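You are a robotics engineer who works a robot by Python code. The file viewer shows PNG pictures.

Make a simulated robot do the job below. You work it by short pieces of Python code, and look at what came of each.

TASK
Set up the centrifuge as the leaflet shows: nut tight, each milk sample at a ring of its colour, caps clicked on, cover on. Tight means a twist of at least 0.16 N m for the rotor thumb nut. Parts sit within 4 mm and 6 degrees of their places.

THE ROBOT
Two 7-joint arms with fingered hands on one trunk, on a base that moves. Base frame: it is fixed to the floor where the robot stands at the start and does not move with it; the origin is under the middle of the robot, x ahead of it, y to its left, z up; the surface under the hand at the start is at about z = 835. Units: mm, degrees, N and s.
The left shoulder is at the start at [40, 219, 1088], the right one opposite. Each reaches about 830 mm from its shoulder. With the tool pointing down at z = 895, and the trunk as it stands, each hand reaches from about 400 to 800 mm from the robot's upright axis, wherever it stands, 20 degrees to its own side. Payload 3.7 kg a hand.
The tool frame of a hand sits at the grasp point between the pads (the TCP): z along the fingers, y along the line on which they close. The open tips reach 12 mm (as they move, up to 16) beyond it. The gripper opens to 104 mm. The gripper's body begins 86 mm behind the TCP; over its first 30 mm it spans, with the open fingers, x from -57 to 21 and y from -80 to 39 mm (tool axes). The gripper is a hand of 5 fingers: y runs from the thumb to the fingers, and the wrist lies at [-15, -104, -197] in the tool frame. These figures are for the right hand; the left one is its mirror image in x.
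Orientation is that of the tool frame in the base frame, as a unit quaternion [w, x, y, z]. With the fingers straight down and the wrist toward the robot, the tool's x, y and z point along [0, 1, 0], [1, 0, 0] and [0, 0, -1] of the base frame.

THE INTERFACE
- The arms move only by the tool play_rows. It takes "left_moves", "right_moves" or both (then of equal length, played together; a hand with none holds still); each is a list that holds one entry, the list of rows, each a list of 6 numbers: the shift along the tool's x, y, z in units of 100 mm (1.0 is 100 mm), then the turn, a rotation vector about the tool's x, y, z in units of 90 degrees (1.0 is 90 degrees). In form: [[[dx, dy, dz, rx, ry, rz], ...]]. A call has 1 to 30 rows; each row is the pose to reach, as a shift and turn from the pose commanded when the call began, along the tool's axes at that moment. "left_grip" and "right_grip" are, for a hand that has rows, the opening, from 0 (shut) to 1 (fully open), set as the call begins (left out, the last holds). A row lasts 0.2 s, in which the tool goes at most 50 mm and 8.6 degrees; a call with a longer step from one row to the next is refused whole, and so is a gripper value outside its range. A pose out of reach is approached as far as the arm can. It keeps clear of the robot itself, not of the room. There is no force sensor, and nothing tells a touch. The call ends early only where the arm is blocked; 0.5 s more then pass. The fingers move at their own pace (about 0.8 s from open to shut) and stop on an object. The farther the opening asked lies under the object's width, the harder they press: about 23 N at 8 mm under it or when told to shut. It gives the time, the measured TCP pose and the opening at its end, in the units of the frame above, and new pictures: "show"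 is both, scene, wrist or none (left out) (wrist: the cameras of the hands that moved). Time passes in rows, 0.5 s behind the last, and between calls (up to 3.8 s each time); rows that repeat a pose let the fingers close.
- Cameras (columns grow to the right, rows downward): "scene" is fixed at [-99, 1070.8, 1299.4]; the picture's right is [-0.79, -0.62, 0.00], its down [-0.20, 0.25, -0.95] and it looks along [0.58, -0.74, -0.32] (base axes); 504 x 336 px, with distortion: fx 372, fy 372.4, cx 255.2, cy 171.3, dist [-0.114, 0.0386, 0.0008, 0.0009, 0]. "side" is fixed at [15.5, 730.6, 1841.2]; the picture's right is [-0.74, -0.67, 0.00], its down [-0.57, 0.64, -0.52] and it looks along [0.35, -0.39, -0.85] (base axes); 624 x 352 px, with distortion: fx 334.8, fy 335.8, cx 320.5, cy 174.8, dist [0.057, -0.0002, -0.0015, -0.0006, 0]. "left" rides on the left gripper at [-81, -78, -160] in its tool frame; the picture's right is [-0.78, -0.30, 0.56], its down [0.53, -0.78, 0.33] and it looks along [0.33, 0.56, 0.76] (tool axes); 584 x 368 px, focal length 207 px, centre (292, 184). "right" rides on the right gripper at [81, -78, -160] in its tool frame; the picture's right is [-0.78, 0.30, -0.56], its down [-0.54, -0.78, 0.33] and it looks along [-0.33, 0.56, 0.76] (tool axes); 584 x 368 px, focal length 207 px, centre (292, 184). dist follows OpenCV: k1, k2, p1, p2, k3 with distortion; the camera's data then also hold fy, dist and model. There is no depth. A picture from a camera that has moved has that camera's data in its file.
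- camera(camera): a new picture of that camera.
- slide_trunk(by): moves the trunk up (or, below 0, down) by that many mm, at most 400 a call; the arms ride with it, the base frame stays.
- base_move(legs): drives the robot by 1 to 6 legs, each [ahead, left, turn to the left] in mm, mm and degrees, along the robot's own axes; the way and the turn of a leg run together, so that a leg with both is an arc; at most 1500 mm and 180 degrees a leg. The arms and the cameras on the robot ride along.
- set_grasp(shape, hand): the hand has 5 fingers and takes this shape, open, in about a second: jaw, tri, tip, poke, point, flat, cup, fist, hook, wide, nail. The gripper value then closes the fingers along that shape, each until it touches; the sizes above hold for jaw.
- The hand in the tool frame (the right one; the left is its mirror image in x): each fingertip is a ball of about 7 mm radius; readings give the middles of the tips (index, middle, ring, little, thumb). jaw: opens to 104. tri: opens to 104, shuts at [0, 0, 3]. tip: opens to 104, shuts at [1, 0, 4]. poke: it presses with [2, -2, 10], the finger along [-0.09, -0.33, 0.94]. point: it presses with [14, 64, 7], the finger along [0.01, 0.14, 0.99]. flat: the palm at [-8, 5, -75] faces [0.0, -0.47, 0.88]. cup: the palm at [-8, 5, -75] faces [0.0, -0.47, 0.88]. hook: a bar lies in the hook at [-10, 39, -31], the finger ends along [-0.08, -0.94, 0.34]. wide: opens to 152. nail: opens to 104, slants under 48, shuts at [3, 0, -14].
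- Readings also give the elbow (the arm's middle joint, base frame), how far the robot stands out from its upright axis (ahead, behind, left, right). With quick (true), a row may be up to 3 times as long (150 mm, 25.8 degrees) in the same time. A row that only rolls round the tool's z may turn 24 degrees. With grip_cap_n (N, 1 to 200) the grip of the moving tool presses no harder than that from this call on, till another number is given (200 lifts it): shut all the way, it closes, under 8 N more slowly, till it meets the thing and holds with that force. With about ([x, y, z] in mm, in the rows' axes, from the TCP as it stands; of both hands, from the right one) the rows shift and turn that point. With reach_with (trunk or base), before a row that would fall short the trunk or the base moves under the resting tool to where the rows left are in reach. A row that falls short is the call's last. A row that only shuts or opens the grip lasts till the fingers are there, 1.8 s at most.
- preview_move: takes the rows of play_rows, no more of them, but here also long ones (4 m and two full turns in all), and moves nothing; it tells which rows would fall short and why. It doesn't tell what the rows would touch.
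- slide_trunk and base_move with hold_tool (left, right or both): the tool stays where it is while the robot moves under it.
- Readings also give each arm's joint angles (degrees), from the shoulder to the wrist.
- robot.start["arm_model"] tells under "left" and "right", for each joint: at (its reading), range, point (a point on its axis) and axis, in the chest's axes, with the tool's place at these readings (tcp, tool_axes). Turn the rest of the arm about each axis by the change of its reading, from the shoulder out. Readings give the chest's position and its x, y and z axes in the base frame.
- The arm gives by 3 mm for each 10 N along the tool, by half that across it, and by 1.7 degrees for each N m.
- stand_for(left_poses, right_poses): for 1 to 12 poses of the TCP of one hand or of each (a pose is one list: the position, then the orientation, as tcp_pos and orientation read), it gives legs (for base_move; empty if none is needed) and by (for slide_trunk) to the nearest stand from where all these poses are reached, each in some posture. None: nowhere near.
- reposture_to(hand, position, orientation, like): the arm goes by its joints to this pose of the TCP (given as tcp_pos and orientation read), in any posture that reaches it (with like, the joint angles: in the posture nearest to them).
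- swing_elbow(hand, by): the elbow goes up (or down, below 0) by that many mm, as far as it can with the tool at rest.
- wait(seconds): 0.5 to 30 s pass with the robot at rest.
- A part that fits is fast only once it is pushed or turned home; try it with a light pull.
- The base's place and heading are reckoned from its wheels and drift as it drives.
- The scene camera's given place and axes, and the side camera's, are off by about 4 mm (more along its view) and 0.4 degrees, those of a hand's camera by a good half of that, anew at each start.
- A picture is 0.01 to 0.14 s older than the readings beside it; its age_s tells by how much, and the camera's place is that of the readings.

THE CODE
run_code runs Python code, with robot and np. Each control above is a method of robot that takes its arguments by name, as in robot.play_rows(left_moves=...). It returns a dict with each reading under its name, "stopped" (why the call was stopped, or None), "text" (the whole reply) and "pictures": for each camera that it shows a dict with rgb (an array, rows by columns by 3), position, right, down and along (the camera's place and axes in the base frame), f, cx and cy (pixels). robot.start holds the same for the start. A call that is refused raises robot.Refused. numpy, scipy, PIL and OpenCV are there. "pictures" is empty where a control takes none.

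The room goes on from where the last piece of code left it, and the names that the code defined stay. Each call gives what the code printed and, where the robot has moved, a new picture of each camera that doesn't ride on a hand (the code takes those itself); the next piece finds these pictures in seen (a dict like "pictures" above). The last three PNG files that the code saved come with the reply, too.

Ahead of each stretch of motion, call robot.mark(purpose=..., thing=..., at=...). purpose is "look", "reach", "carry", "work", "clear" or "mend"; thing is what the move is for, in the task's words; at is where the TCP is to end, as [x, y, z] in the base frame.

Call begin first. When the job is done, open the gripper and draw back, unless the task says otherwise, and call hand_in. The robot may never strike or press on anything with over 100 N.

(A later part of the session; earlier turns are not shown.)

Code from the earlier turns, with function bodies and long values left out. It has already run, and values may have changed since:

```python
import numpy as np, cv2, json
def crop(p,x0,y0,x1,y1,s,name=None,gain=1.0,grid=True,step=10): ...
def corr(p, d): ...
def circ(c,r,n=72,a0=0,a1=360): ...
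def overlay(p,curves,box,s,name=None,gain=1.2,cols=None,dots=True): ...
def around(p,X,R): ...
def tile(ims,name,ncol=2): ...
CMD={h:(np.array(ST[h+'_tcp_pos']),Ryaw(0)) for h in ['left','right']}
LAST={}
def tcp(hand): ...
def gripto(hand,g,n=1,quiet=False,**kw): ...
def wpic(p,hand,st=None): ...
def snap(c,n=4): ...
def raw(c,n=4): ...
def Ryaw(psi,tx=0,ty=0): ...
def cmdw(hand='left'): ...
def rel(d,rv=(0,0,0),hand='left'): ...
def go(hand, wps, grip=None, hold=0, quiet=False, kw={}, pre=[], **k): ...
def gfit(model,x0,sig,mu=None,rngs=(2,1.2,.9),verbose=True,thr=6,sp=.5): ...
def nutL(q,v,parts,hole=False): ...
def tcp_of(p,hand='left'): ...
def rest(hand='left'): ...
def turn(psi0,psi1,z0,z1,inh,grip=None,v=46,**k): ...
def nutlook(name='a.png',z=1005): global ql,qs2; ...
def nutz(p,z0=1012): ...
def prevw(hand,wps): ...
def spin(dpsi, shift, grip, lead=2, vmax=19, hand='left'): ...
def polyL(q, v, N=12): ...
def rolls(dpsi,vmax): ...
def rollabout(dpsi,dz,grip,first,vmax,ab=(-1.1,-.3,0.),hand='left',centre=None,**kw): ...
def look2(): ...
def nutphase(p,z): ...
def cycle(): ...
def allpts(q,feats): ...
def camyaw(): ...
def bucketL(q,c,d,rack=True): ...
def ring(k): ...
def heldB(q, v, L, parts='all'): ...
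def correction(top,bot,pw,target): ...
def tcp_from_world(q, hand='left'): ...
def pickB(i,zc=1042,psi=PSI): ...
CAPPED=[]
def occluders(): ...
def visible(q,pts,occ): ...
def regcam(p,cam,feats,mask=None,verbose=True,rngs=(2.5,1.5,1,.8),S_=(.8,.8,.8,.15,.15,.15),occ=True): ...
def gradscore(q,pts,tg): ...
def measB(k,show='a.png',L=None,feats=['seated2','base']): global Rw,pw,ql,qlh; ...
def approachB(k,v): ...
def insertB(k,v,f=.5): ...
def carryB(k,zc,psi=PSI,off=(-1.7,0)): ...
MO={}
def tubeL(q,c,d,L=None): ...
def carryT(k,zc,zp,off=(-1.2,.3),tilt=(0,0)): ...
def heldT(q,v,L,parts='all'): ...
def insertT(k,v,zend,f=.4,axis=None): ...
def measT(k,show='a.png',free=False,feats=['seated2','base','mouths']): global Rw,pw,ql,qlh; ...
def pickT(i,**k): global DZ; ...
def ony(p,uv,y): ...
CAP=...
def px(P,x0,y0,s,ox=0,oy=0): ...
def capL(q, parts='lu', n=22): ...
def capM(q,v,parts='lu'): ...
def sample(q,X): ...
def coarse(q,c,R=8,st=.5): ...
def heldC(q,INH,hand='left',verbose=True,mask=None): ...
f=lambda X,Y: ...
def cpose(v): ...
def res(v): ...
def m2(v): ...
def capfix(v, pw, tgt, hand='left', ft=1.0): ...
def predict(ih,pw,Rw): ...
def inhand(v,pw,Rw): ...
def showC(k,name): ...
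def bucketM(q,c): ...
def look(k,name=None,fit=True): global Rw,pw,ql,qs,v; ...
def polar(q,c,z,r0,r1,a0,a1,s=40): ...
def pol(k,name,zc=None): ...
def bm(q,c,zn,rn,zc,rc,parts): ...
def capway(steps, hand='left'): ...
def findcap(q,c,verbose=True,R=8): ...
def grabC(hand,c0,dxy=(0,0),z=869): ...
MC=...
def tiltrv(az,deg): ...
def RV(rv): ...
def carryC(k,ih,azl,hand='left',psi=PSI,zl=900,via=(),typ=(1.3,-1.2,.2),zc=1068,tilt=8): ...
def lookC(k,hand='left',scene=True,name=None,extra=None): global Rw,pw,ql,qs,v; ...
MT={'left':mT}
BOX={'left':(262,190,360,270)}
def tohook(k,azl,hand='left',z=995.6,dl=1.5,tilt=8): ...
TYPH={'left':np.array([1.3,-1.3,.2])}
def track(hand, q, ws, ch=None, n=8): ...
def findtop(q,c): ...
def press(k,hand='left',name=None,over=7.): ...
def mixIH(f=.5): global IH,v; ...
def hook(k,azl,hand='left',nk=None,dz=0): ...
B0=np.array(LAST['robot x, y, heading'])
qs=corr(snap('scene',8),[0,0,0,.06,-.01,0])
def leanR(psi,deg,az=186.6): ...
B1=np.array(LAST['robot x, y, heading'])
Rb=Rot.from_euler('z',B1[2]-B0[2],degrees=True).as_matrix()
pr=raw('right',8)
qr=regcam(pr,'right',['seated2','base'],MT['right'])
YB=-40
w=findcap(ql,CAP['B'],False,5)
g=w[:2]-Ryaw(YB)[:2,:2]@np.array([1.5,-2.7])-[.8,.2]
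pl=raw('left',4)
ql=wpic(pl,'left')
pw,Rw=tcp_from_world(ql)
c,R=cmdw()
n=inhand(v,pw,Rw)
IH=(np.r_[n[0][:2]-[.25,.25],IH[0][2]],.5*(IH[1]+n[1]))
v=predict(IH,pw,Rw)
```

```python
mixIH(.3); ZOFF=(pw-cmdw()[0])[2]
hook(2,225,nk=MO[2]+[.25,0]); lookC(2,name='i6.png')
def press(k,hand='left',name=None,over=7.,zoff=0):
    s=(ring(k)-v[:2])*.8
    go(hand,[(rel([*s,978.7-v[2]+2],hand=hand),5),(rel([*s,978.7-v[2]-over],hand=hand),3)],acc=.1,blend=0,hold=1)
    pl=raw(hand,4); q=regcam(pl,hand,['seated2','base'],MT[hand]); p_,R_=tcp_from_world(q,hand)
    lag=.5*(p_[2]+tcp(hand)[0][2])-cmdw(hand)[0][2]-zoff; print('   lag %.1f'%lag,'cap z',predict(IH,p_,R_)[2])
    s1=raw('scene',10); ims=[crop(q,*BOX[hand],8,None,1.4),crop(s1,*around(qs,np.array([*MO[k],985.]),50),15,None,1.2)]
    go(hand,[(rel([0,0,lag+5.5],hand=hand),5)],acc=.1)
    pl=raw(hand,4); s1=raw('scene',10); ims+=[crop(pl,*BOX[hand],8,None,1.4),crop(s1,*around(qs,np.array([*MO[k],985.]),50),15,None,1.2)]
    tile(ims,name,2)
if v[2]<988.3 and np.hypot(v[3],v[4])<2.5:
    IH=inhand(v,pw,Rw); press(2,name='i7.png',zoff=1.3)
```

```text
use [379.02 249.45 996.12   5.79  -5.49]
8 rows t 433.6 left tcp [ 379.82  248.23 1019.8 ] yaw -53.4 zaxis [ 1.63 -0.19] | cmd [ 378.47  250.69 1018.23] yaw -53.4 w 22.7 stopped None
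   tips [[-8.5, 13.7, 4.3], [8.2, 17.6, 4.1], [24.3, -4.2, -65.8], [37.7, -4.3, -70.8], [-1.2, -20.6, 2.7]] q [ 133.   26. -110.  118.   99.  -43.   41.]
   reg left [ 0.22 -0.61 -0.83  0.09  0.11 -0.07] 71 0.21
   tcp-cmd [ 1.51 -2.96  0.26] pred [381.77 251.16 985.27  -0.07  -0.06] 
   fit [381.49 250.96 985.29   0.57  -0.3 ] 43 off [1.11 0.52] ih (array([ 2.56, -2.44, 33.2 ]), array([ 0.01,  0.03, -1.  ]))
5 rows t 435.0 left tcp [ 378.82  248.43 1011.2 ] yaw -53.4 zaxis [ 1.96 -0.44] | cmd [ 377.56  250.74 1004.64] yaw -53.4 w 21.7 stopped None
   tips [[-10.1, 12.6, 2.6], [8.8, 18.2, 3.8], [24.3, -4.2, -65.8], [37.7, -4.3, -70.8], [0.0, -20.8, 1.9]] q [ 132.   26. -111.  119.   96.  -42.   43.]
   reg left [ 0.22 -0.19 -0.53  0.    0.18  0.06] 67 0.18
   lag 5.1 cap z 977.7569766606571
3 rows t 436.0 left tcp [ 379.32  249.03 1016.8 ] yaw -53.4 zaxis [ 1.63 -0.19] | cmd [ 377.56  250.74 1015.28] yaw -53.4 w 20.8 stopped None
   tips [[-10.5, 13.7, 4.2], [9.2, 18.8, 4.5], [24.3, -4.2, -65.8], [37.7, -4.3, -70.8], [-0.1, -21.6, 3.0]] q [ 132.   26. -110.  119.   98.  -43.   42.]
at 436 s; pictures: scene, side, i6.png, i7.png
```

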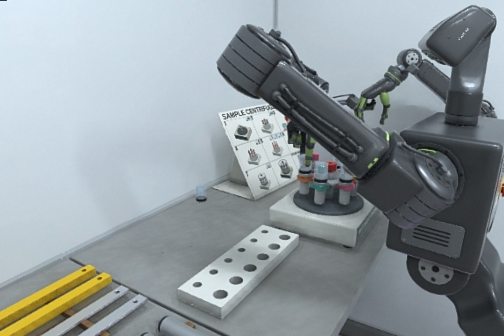

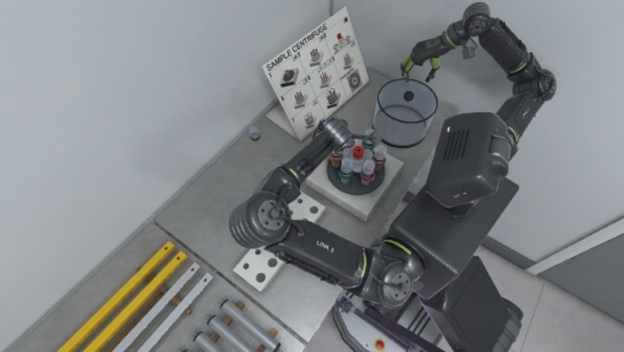

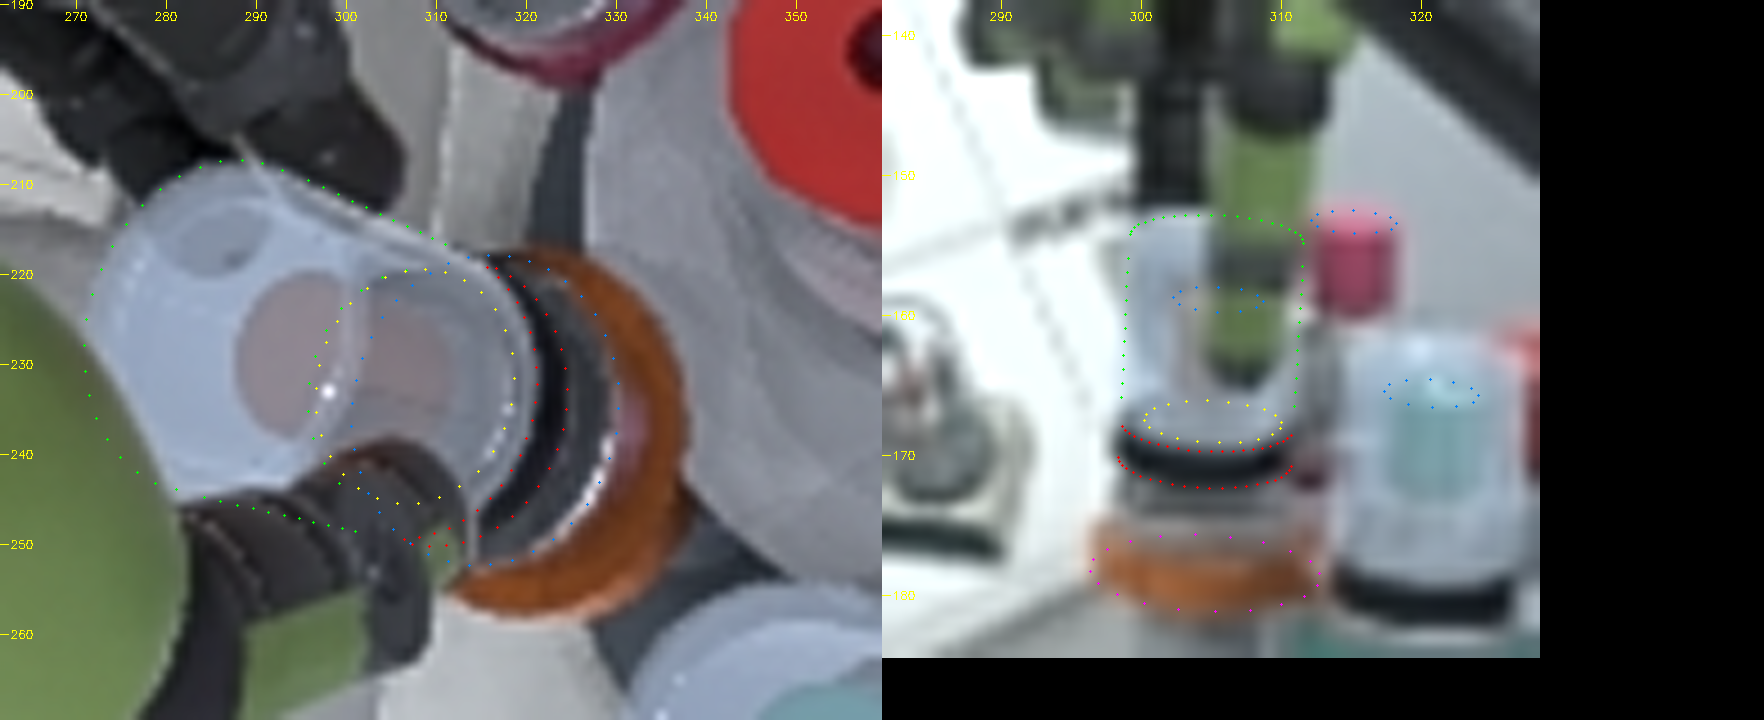

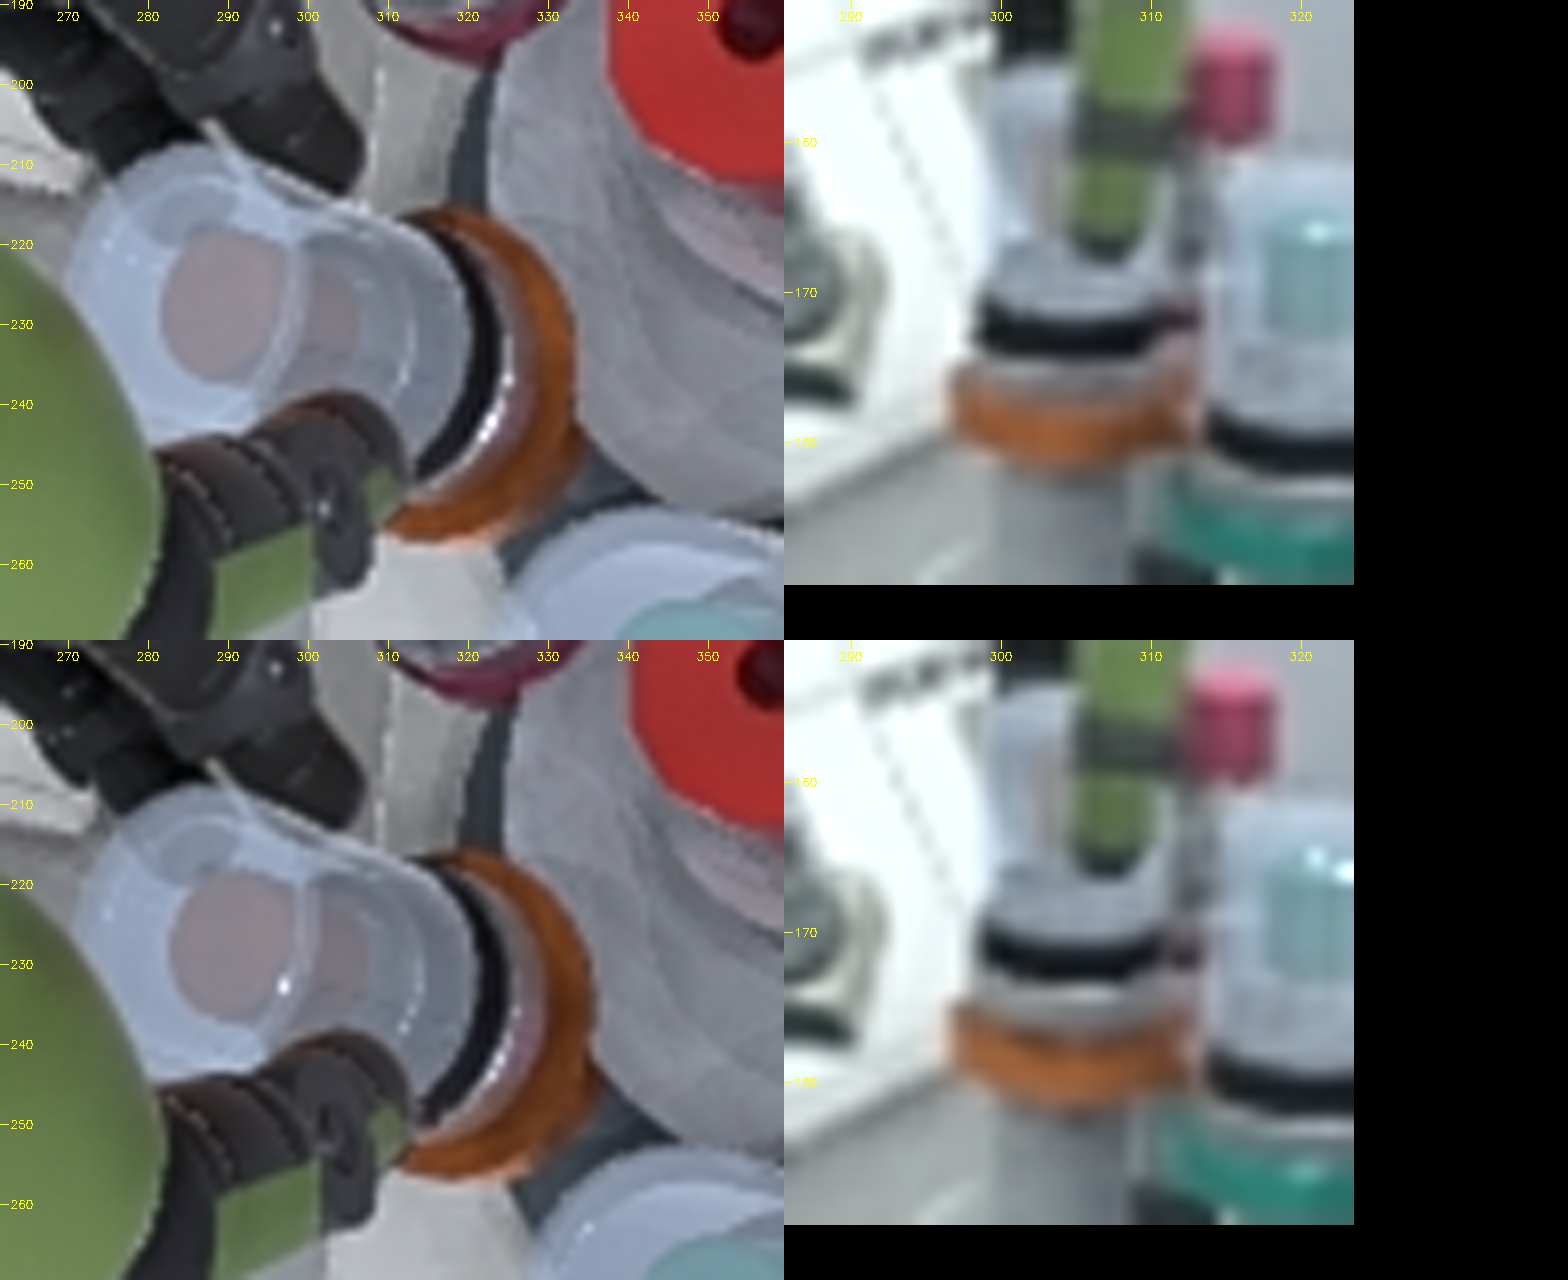

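```python
go('left',[(rel([0,0,-6.]),4)],acc=.1)
CAPPED.append(2); MO[2]=ring(2).copy()
RA=leanR(-45,15); TA=np.array([1.5,-2.2,3.5]); gA=np.r_[CAP['A']+[-.3,.5],864.5]-RA@TA; print(gA)
g=gA-[2.5,-1.5,1]
robot.mark(purpose='reach',thing='cap',at=[float(x) for x in gA])
c,R=cmdw()
go('left',[([c[0],c[1],1058,R],25),[540,285,1056,leanR(-49,7)],[g[0]-22,g[1],960,RA],([g[0]-5,g[1],902,RA],16)],grip=.45,pre=[[0,0,0],[0,0,.5]],blend=[14,70,25,0],acc=.22)
print(LAST['left_elbow'])
pl=raw('left',4); ql=wpic(pl,'left'); pw,Rw=tcp_from_world(ql); print(pw,pw-cmdw()[0])
v=findcap(ql,CAP['A'],R=5); print('shift wanted',np.r_[v[:2],864.5]-Rw@TA-pw)
qs=corr(snap('scene',8),[0,0,0,.06,-.01,0])
tile([overlay(ql,[capM(ql,v,'lu')[0][1],capM(ql,v,'tis')[0][1]],(220,140,390,280),6,None,1.3),crop(qs,170,130,250,210,10,None,1.1)],'j1.png')
```

```text
2 rows t 436.9 left tcp [ 378.92  249.53 1012.  ] yaw -53.5 zaxis [ 1.85 -0.48] | cmd [ 377.56  250.74 1009.28] yaw -53.4 w 22.9 stopped None
   tips [[-9.5, 13.9, 3.7], [9.0, 18.3, 4.4], [24.3, -4.2, -65.8], [37.7, -4.3, -70.8], [-0.1, -21.6, 3.0]] q [ 132.   26. -110.  119.   96.  -43.   43.]
[718.89 312.68 867.93]
17 rows t 441.7 left tcp [711.29 312.34 903.4 ] yaw -45.9 zaxis [14.6   1.86] | cmd [711.39 314.18 902.  ] yaw -46.0 w 47.7 stopped None
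   tips [[-9.4, 30.9, 4.0], [9.6, 30.2, 3.8], [25.1, -6.3, -56.0], [37.4, -7.9, -62.4], [0.4, -31.6, 2.1]] q [  97.   12. -108.   50.  102.  -34.  -11.]
[351.3, 547.5, 1119.1]
[713.86 310.93 902.65] [ 2.47 -3.24  0.65]
 gfit [720.07 314.67 836.4 ] ± [0.15 0.14 0.1 ] n 43 good 42 med 0.10
shift wanted [  5.82   1.01 -34.72]
at 442 s; pictures: scene, side
```

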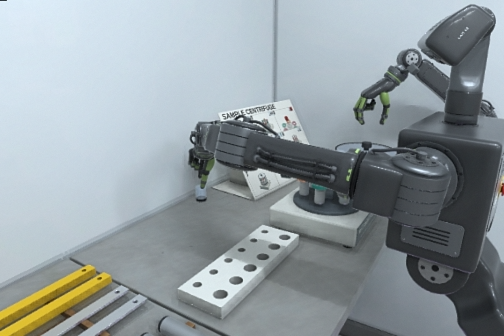

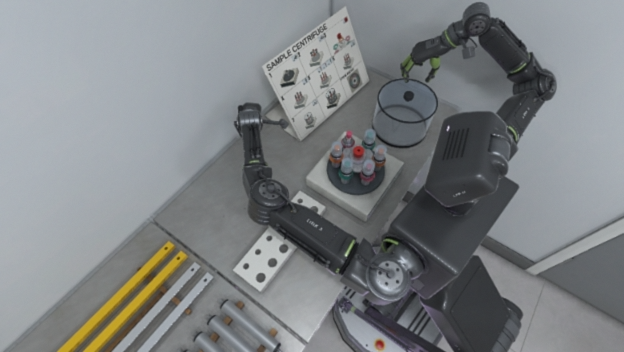

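```python
d=np.r_[v[:2],864.5]-Rw@TA-pw
overlay(ql,[capM(ql,v,'lu')[0][1],capM(ql,v,'tis')[0][1],np.array([[765-.116*(y-315),y,836.4] for y in range(230,420,6)])],(200,120,390,300),6,'j2.png',1.3)
```

```text
at 442 s; pictures: j2.png
```

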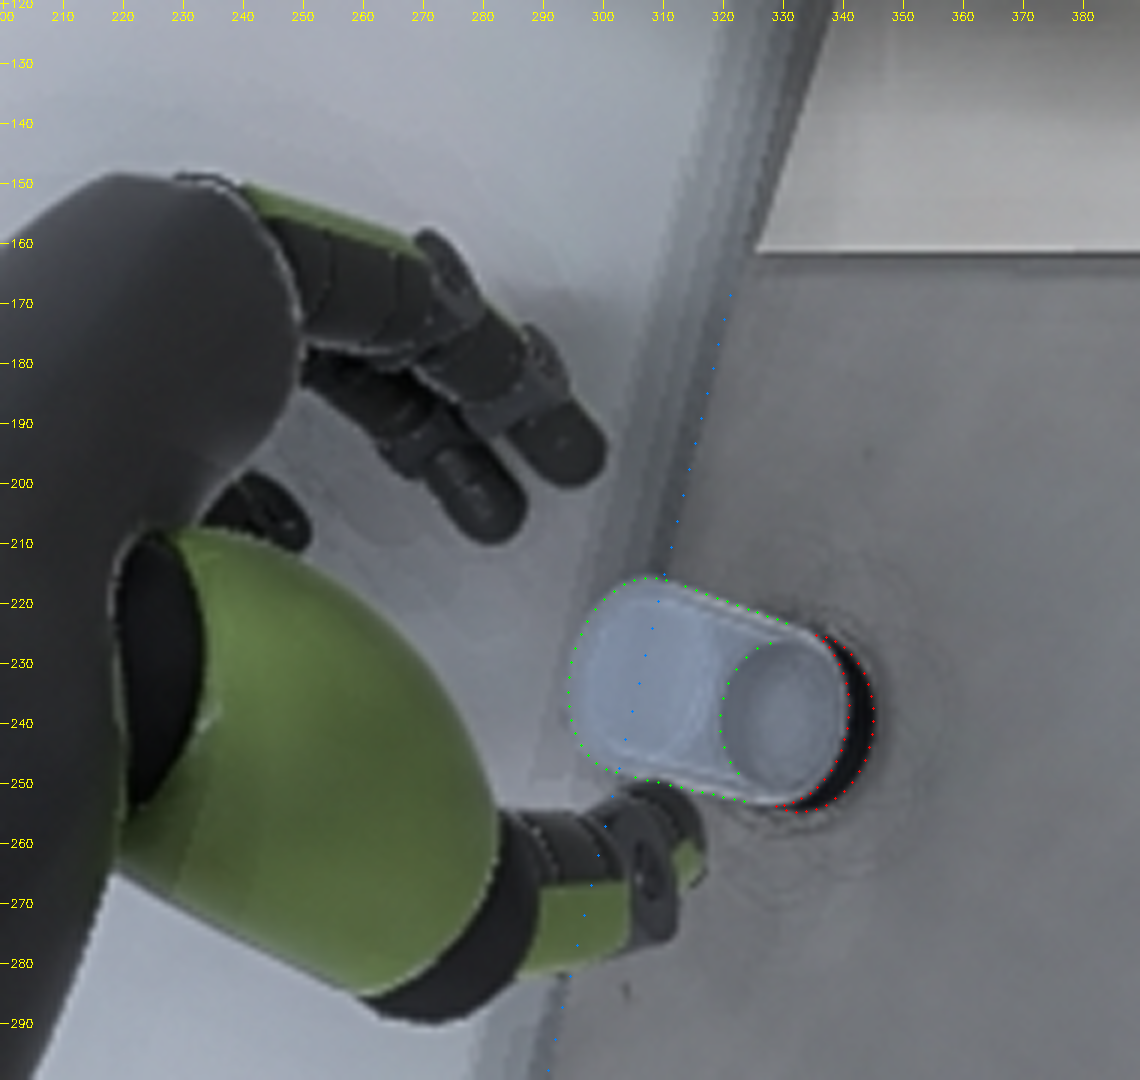

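```python
go('left',[(rel([4.2,.7,-14]),14),(rel([5.2,.8,d[2]]),10)],acc=.18,blend=8)
pl=raw('left',3); q1=wpic(pl,'left'); p1,R1=tcp_from_world(q1); v1=findcap(q1,v[:2],False,4); print('left to go',np.r_[v1[:2],864.5]-R1@TA-p1,p1-cmdw()[0])
gripto('left',0.0,1,grip_cap_n=200)
pl=raw('left',6); q2=wpic(pl,'left'); p2,R2=tcp_from_world(q2); q2['mask']=MC['left']; v2=findcap(q2,v[:2],False,6)
v2=gfit(lambda v:capM(q2,v,'luti'),[*v2,0,0],[2,2,.3,3,3],rngs=(1.8,1.2,.9)); IH=inhand(v2,p2,R2); print(IH,p1,p2)
tile([overlay(q,[capM(q,w,'lu')[0][1],capM(q,w,'tis')[0][1]],(260,180,360,275),8,None,1.3) for q,w in((q1,v1),(q2,v2))],'j3.png')
```

```text
4 rows t 443.0 left tcp [718.39 312.93 868.6 ] yaw -45.9 zaxis [14.6   1.86] | cmd [716.59 314.98 867.28] yaw -46.0 w 47.7 stopped None
   tips [[-9.4, 30.9, 4.0], [9.6, 30.2, 3.8], [25.1, -6.3, -56.0], [37.4, -7.9, -62.4], [0.4, -31.6, 2.1]] q [  92.   11. -107.   47.  101.  -32.  -13.]
left to go [ 0.23 -0.27 -0.46] [ 1.85 -3.06  1.11]
t 444.3 left tcp [718.19 312.63 868.9 ] yaw -45.9 zaxis [14.6   1.86] | cmd [716.59 314.98 867.28] yaw -46.0 w 27.6 stopped None
   tips [[-8.5, 14.6, 3.8], [8.0, 19.8, 4.1], [25.1, -6.3, -56.0], [37.4, -7.9, -62.4], [-0.4, -25.7, 3.4]] q [  92.   11. -107.   47.  102.  -32.  -13.]
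 gfit [717.61 316.82 836.57   0.16   0.32] ± [0.33 0.18 0.27 0.48 0.78] n 58 good 52 med 0.11
(array([-3.2 , -9.25, 31.09]), array([ 0.2 ,  0.16, -0.97])) [718.44 311.92 868.39] [718.29 311.6  868.73]
at 444 s; pictures: scene, side, j3.png
```

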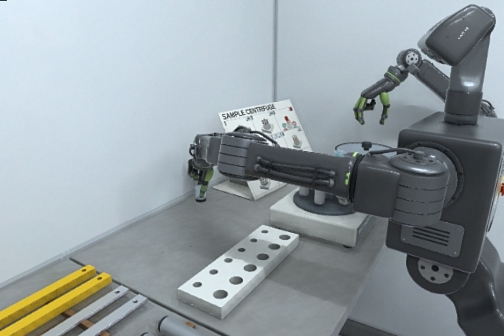

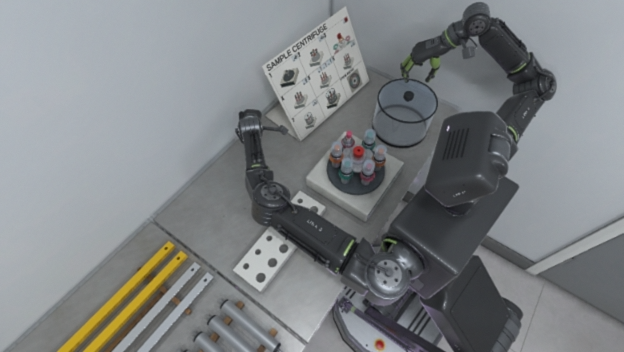

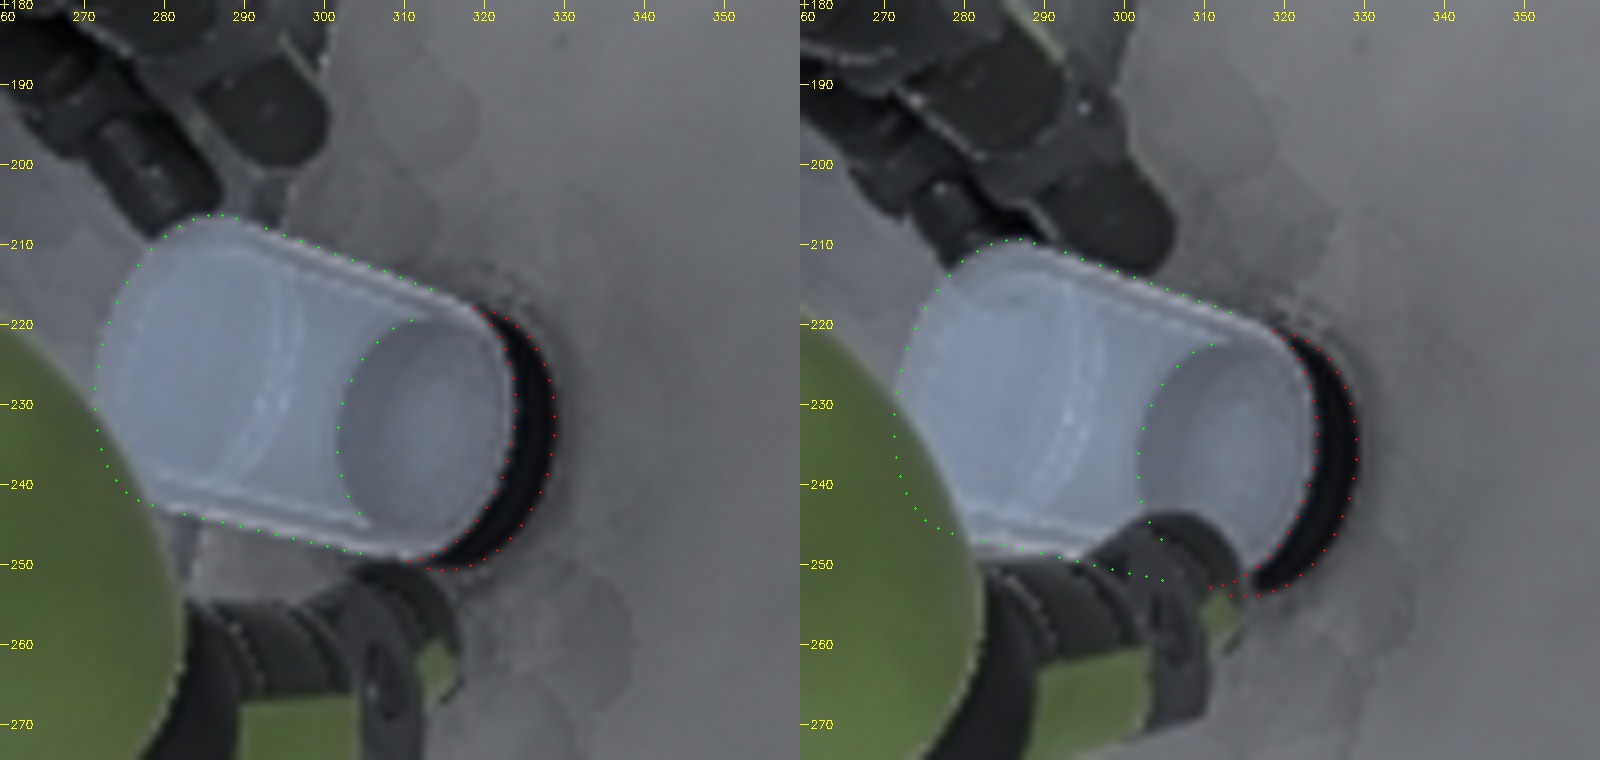

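```python
c,R=cmdw()
carryC(1,IH,85,via=[[c[0]-70,c[1]-10,1072,R]],typ=(1.3,-3.2,1.2),zl=905)
print(LAST['left_elbow'])
def lookC(k,hand='left',name=None,wide=False):
    global ql,pw,Rw,qs,v
    pl=raw(hand,6); ql=regcam(pl,hand,['seated2','base'],MT[hand]); pw,Rw=tcp_from_world(ql,hand); ql['mask']=MC[hand]
    x0=predict(IH,pw,Rw); best=None
    O=[(0,0),(1.5,0),(-1.5,0),(0,1.5),(0,-1.5)]+([(3,0),(-3,0),(0,3),(0,-3),(2,2),(2,-2),(-2,2),(-2,-2)] if wide else [])
    for o in O:
        t0=[np.degrees(o[1]/29),-np.degrees(o[0]/29)] if wide else [0,0]
        w=gfit(lambda v:capM(ql,v,'luti'),x0+np.r_[o,0,t0],[2,2,.2,3,3],mu=x0,rngs=(1.3,1,.8),verbose=False)
        if best is None or gfit.score>best[0]+2: best=(gfit.score,w)
    v=best[1]; print('   tcp-cmd',pw-cmdw(hand)[0],'pred',x0,'\n   fit',v,best[0],'off',v[:2]-MO[k],'ih',inhand(v,pw,Rw))
    qs=corr(snap('scene',12),[0,0,0,.06,-.01,0]); qs['mask']=None
    if name:
        tile([overlay(ql,[capM(ql,v,'lu')[0][1],capM(ql,v,'tis')[0][1],circ([*MO[k],978],18,40),circ([*MO[k],993.3],13,30)],BOX[hand],9,None,1.4),
         overlay(qs,[capM(qs,v,'lu')[0][1],capM(qs,v,'ts')[0][1],np.vstack([circ([*MO[j],1017.5],8.4,12) for j in range(6)]),circ([*MO[k],993.3],13,20),circ([*ring(k),963],22,20)],around(qs,np.array([*MO[k],1010.]),60),14,None,1.2)],name)
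lookC(1,name='j4.png',wide=True)
```

```text
15 rows t 447.7 left tcp [ 386.84  187.02 1057.6 ] yaw -53.2 zaxis [13.72 -8.27] | cmd [ 385.88  189.32 1057.38] yaw -53.2 w 18.8 stopped None
   tips [[-9.1, 12.1, 2.8], [7.8, 16.4, 4.8], [25.2, -3.5, -66.4], [37.1, -5.9, -71.4], [-0.3, -22.1, 3.4]] q [ 136.   20. -108.  120.   76.  -39.   65.]
[253.4, 591.0, 1306.1]
   reg left [-0.24  0.49 -0.91  0.01  0.19  0.01] 50 0.11
   tcp-cmd [ 1.44 -2.48  0.88] pred [ 386.81  187.47 1025.68   -7.94    1.41] 
   fit [ 388.94  185.87 1025.74  -10.14    0.45] 52 off [ 1.99 -0.9 ] ih (array([-2.51, -6.76, 31.76]), array([ 0.21,  0.12, -0.97]))
at 448 s; pictures: scene, side, j4.png
```

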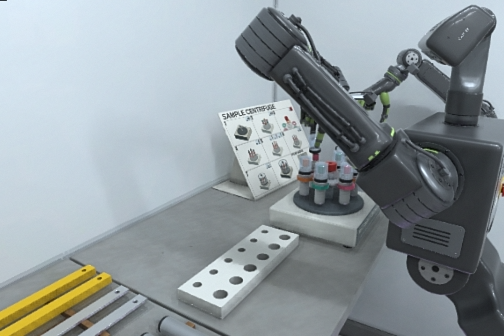

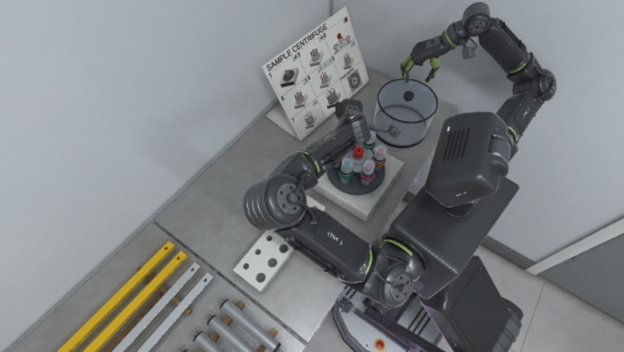

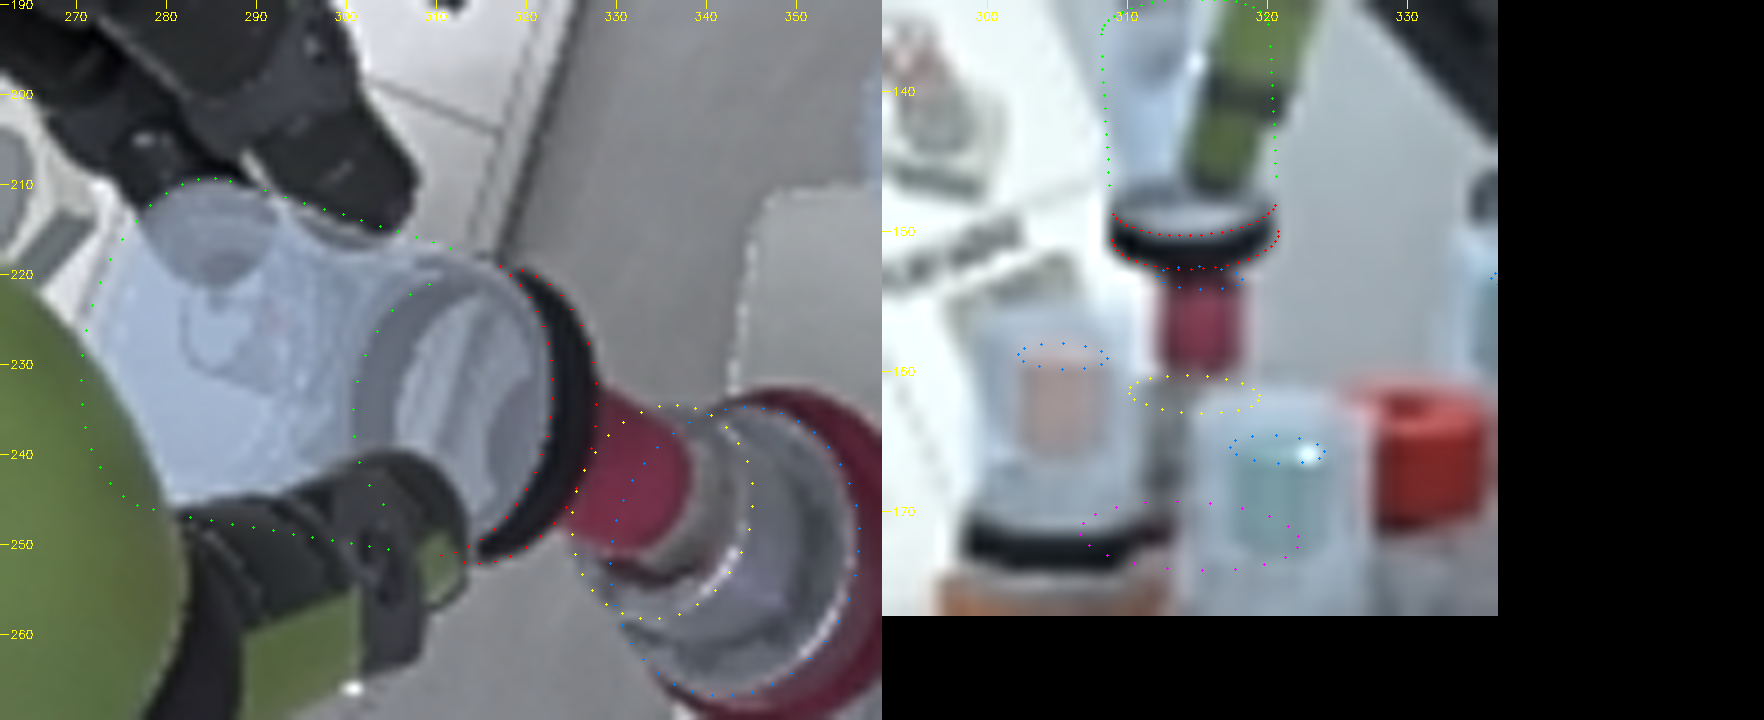

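```python
IH=inhand(v,pw,Rw); MO[1]=MO[1]+[.45,-.1]; TYPH['left']=np.array([1.3,-2.9,1.])
tohook(1,85); lookC(1,name='j5.png')
```

```text
d [ -1.22   1.22 -30.12] [2.17 0.24 0.  ]
6 rows t 449.2 left tcp [ 385.54  187.52 1028.9 ] yaw -53.5 zaxis [13.56 -6.45] | cmd [ 384.66  190.54 1027.26] yaw -53.5 w 18.8 stopped None
   tips [[-9.1, 12.1, 2.8], [7.8, 16.4, 4.8], [25.2, -3.5, -66.4], [37.1, -5.9, -71.4], [-0.3, -22.1, 3.4]] q [ 135.   18. -110.  121.   71.  -39.   69.]
   reg left [ 0.11 -0.45  0.02  0.08  0.13  0.02] 46 0.19
   tcp-cmd [ 2.01 -3.77  1.9 ] pred [388.19 186.93 996.62  -8.12   0.62] 
   fit [388.04 186.97 996.64  -8.12   1.04] 44 off [0.65 0.31] ih (array([-2.6 , -6.87, 31.71]), array([ 0.22,  0.13, -0.97]))
at 449 s; pictures: scene, side, j5.png
```

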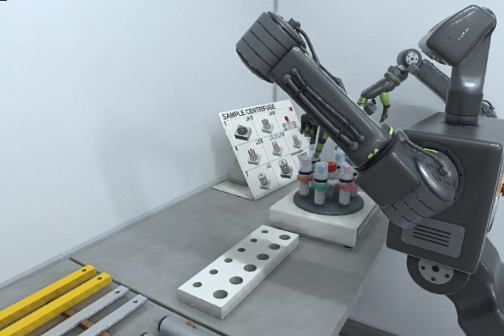

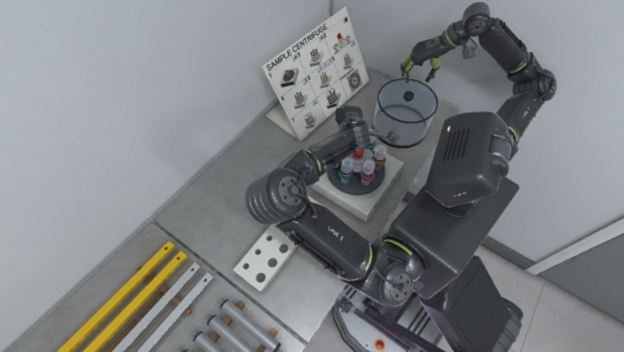

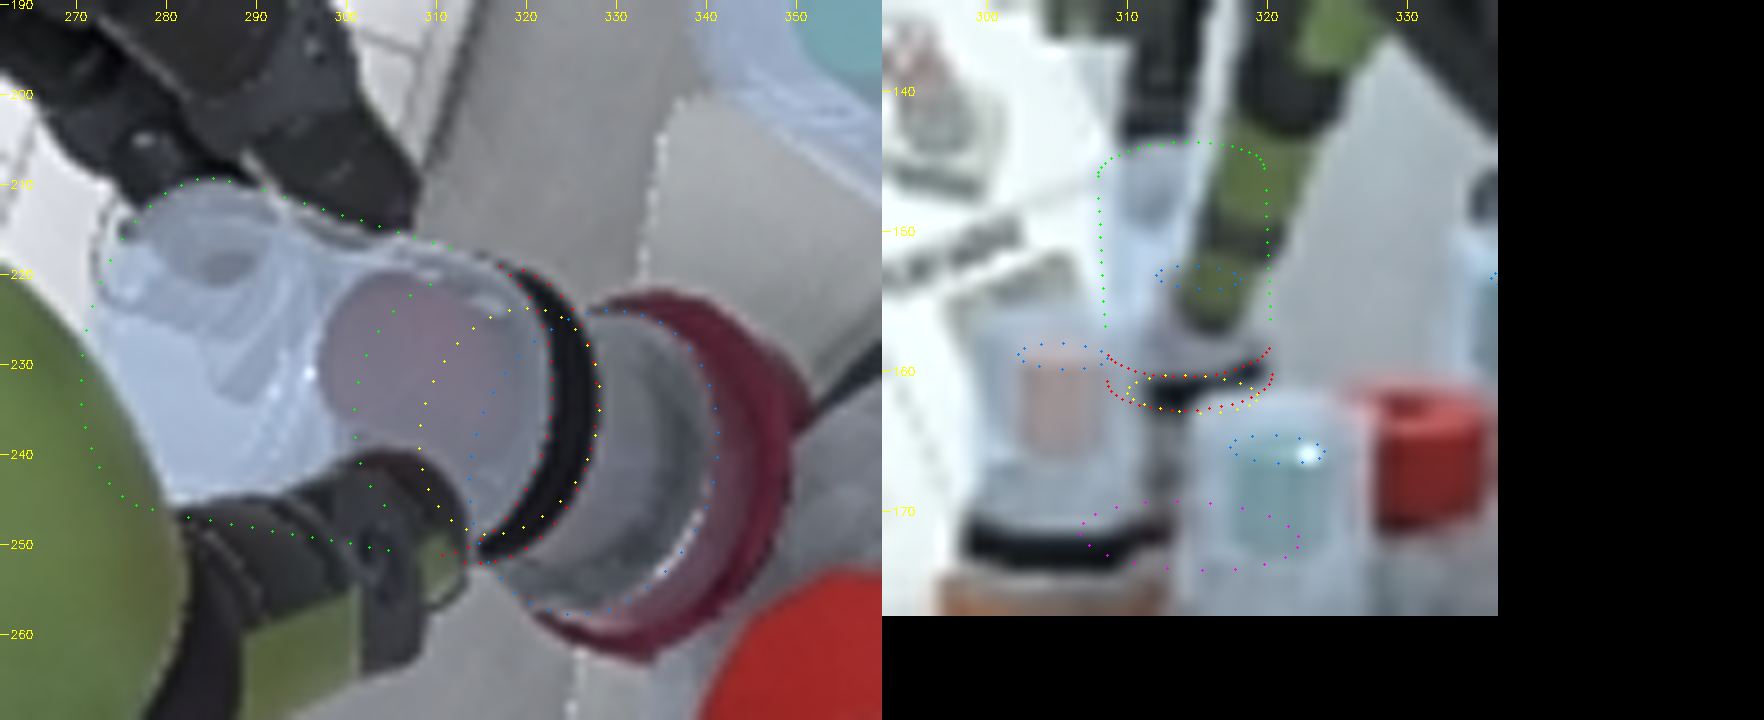

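```python
mixIH(.3)
def hook(k,azl,hand='left',nk=None,dz=0):
    u=np.array([np.cos(np.radians(azl)),np.sin(np.radians(azl))]); n=MO[k] if nk is None else nk; w=[]
    for dl,z,ft,sp in[(1.5,996.,0,1.6),(1.2,994.6,0,2.),(-.8,993.9,0,1.6),(-1.6,990.4,.35,9),(-1.,987.,1,14)]:
        d,rv=capfix(v,pw,np.r_[n+dl*u,z+dz],ft=ft); w.append((rel(d,rv,hand),sp))
    robot.mark(purpose='work',thing='cap',at=[float(x) for x in np.array(w[-1][0][:3])-[0,0,8]])
    go(hand,w,acc=.1,blend=.4)
hook(1,85,nk=MO[1],dz=.3); lookC(1,name='j6.png')
if v[2]<988.6 and np.hypot(v[3],v[4])<2.5:
    IH=inhand(v,pw,Rw); press(1,name='j7.png',zoff=1.)
```

```text
use [388.08 186.96 996.59  -8.11   0.75]
9 rows t 451.2 left tcp [ 384.74  181.72 1020.8 ] yaw -54.6 zaxis [14.21  1.17] | cmd [ 383.46  184.65 1017.59] yaw -54.5 w 18.7 stopped None
   tips [[-8.5, 12.2, 4.0], [7.8, 16.4, 4.8], [25.2, -3.5, -66.4], [37.1, -5.9, -71.4], [-0.2, -22.1, 3.2]] q [ 136.   12. -111.  117.   79.  -43.   62.]
   reg left [-0.24 -0.32 -0.    0.11  0.14  0.04] 46 0.11
   tcp-cmd [ 1.19 -3.4   2.53] pred [386.52 185.96 987.92  -0.16  -0.06] 
   fit [386.73 185.87 987.96  -0.32  -0.39] 46 off [-0.66 -0.8 ] ih (array([-2.46, -6.65, 31.78]), array([ 0.21,  0.12, -0.97]))
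6 rows t 452.5 left tcp [ 384.14  180.12 1011.2 ] yaw -54.5 zaxis [14.6   1.44] | cmd [ 383.84  184.2  1001.33] yaw -54.5 w 18.8 stopped None
   tips [[-8.5, 12.2, 4.0], [9.6, 17.9, 3.9], [25.2, -3.5, -66.4], [37.1, -5.9, -71.4], [0.1, -21.9, 2.3]] q [ 135.   11. -111.  117.   76.  -43.   64.]
   reg left [ 0.24 -0.5  -0.76 -0.03 -0.02 -0.14] 40 0.12
   lag 8.0 cap z 977.368756254584
3 rows t 453.5 left tcp [ 384.74  183.42 1016.  ] yaw -54.5 zaxis [14.42  1.62] | cmd [ 383.84  184.2  1014.85] yaw -54.5 w 18.6 stopped None
   tips [[-8.5, 12.2, 4.0], [7.9, 17.3, 3.7], [25.2, -3.5, -66.4], [37.1, -5.9, -71.4], [-0.4, -21.7, 2.9]] q [ 137.   11. -111.  117.   78.  -43.   63.]
at 454 s; pictures: scene, side, j6.png, j7.png
```

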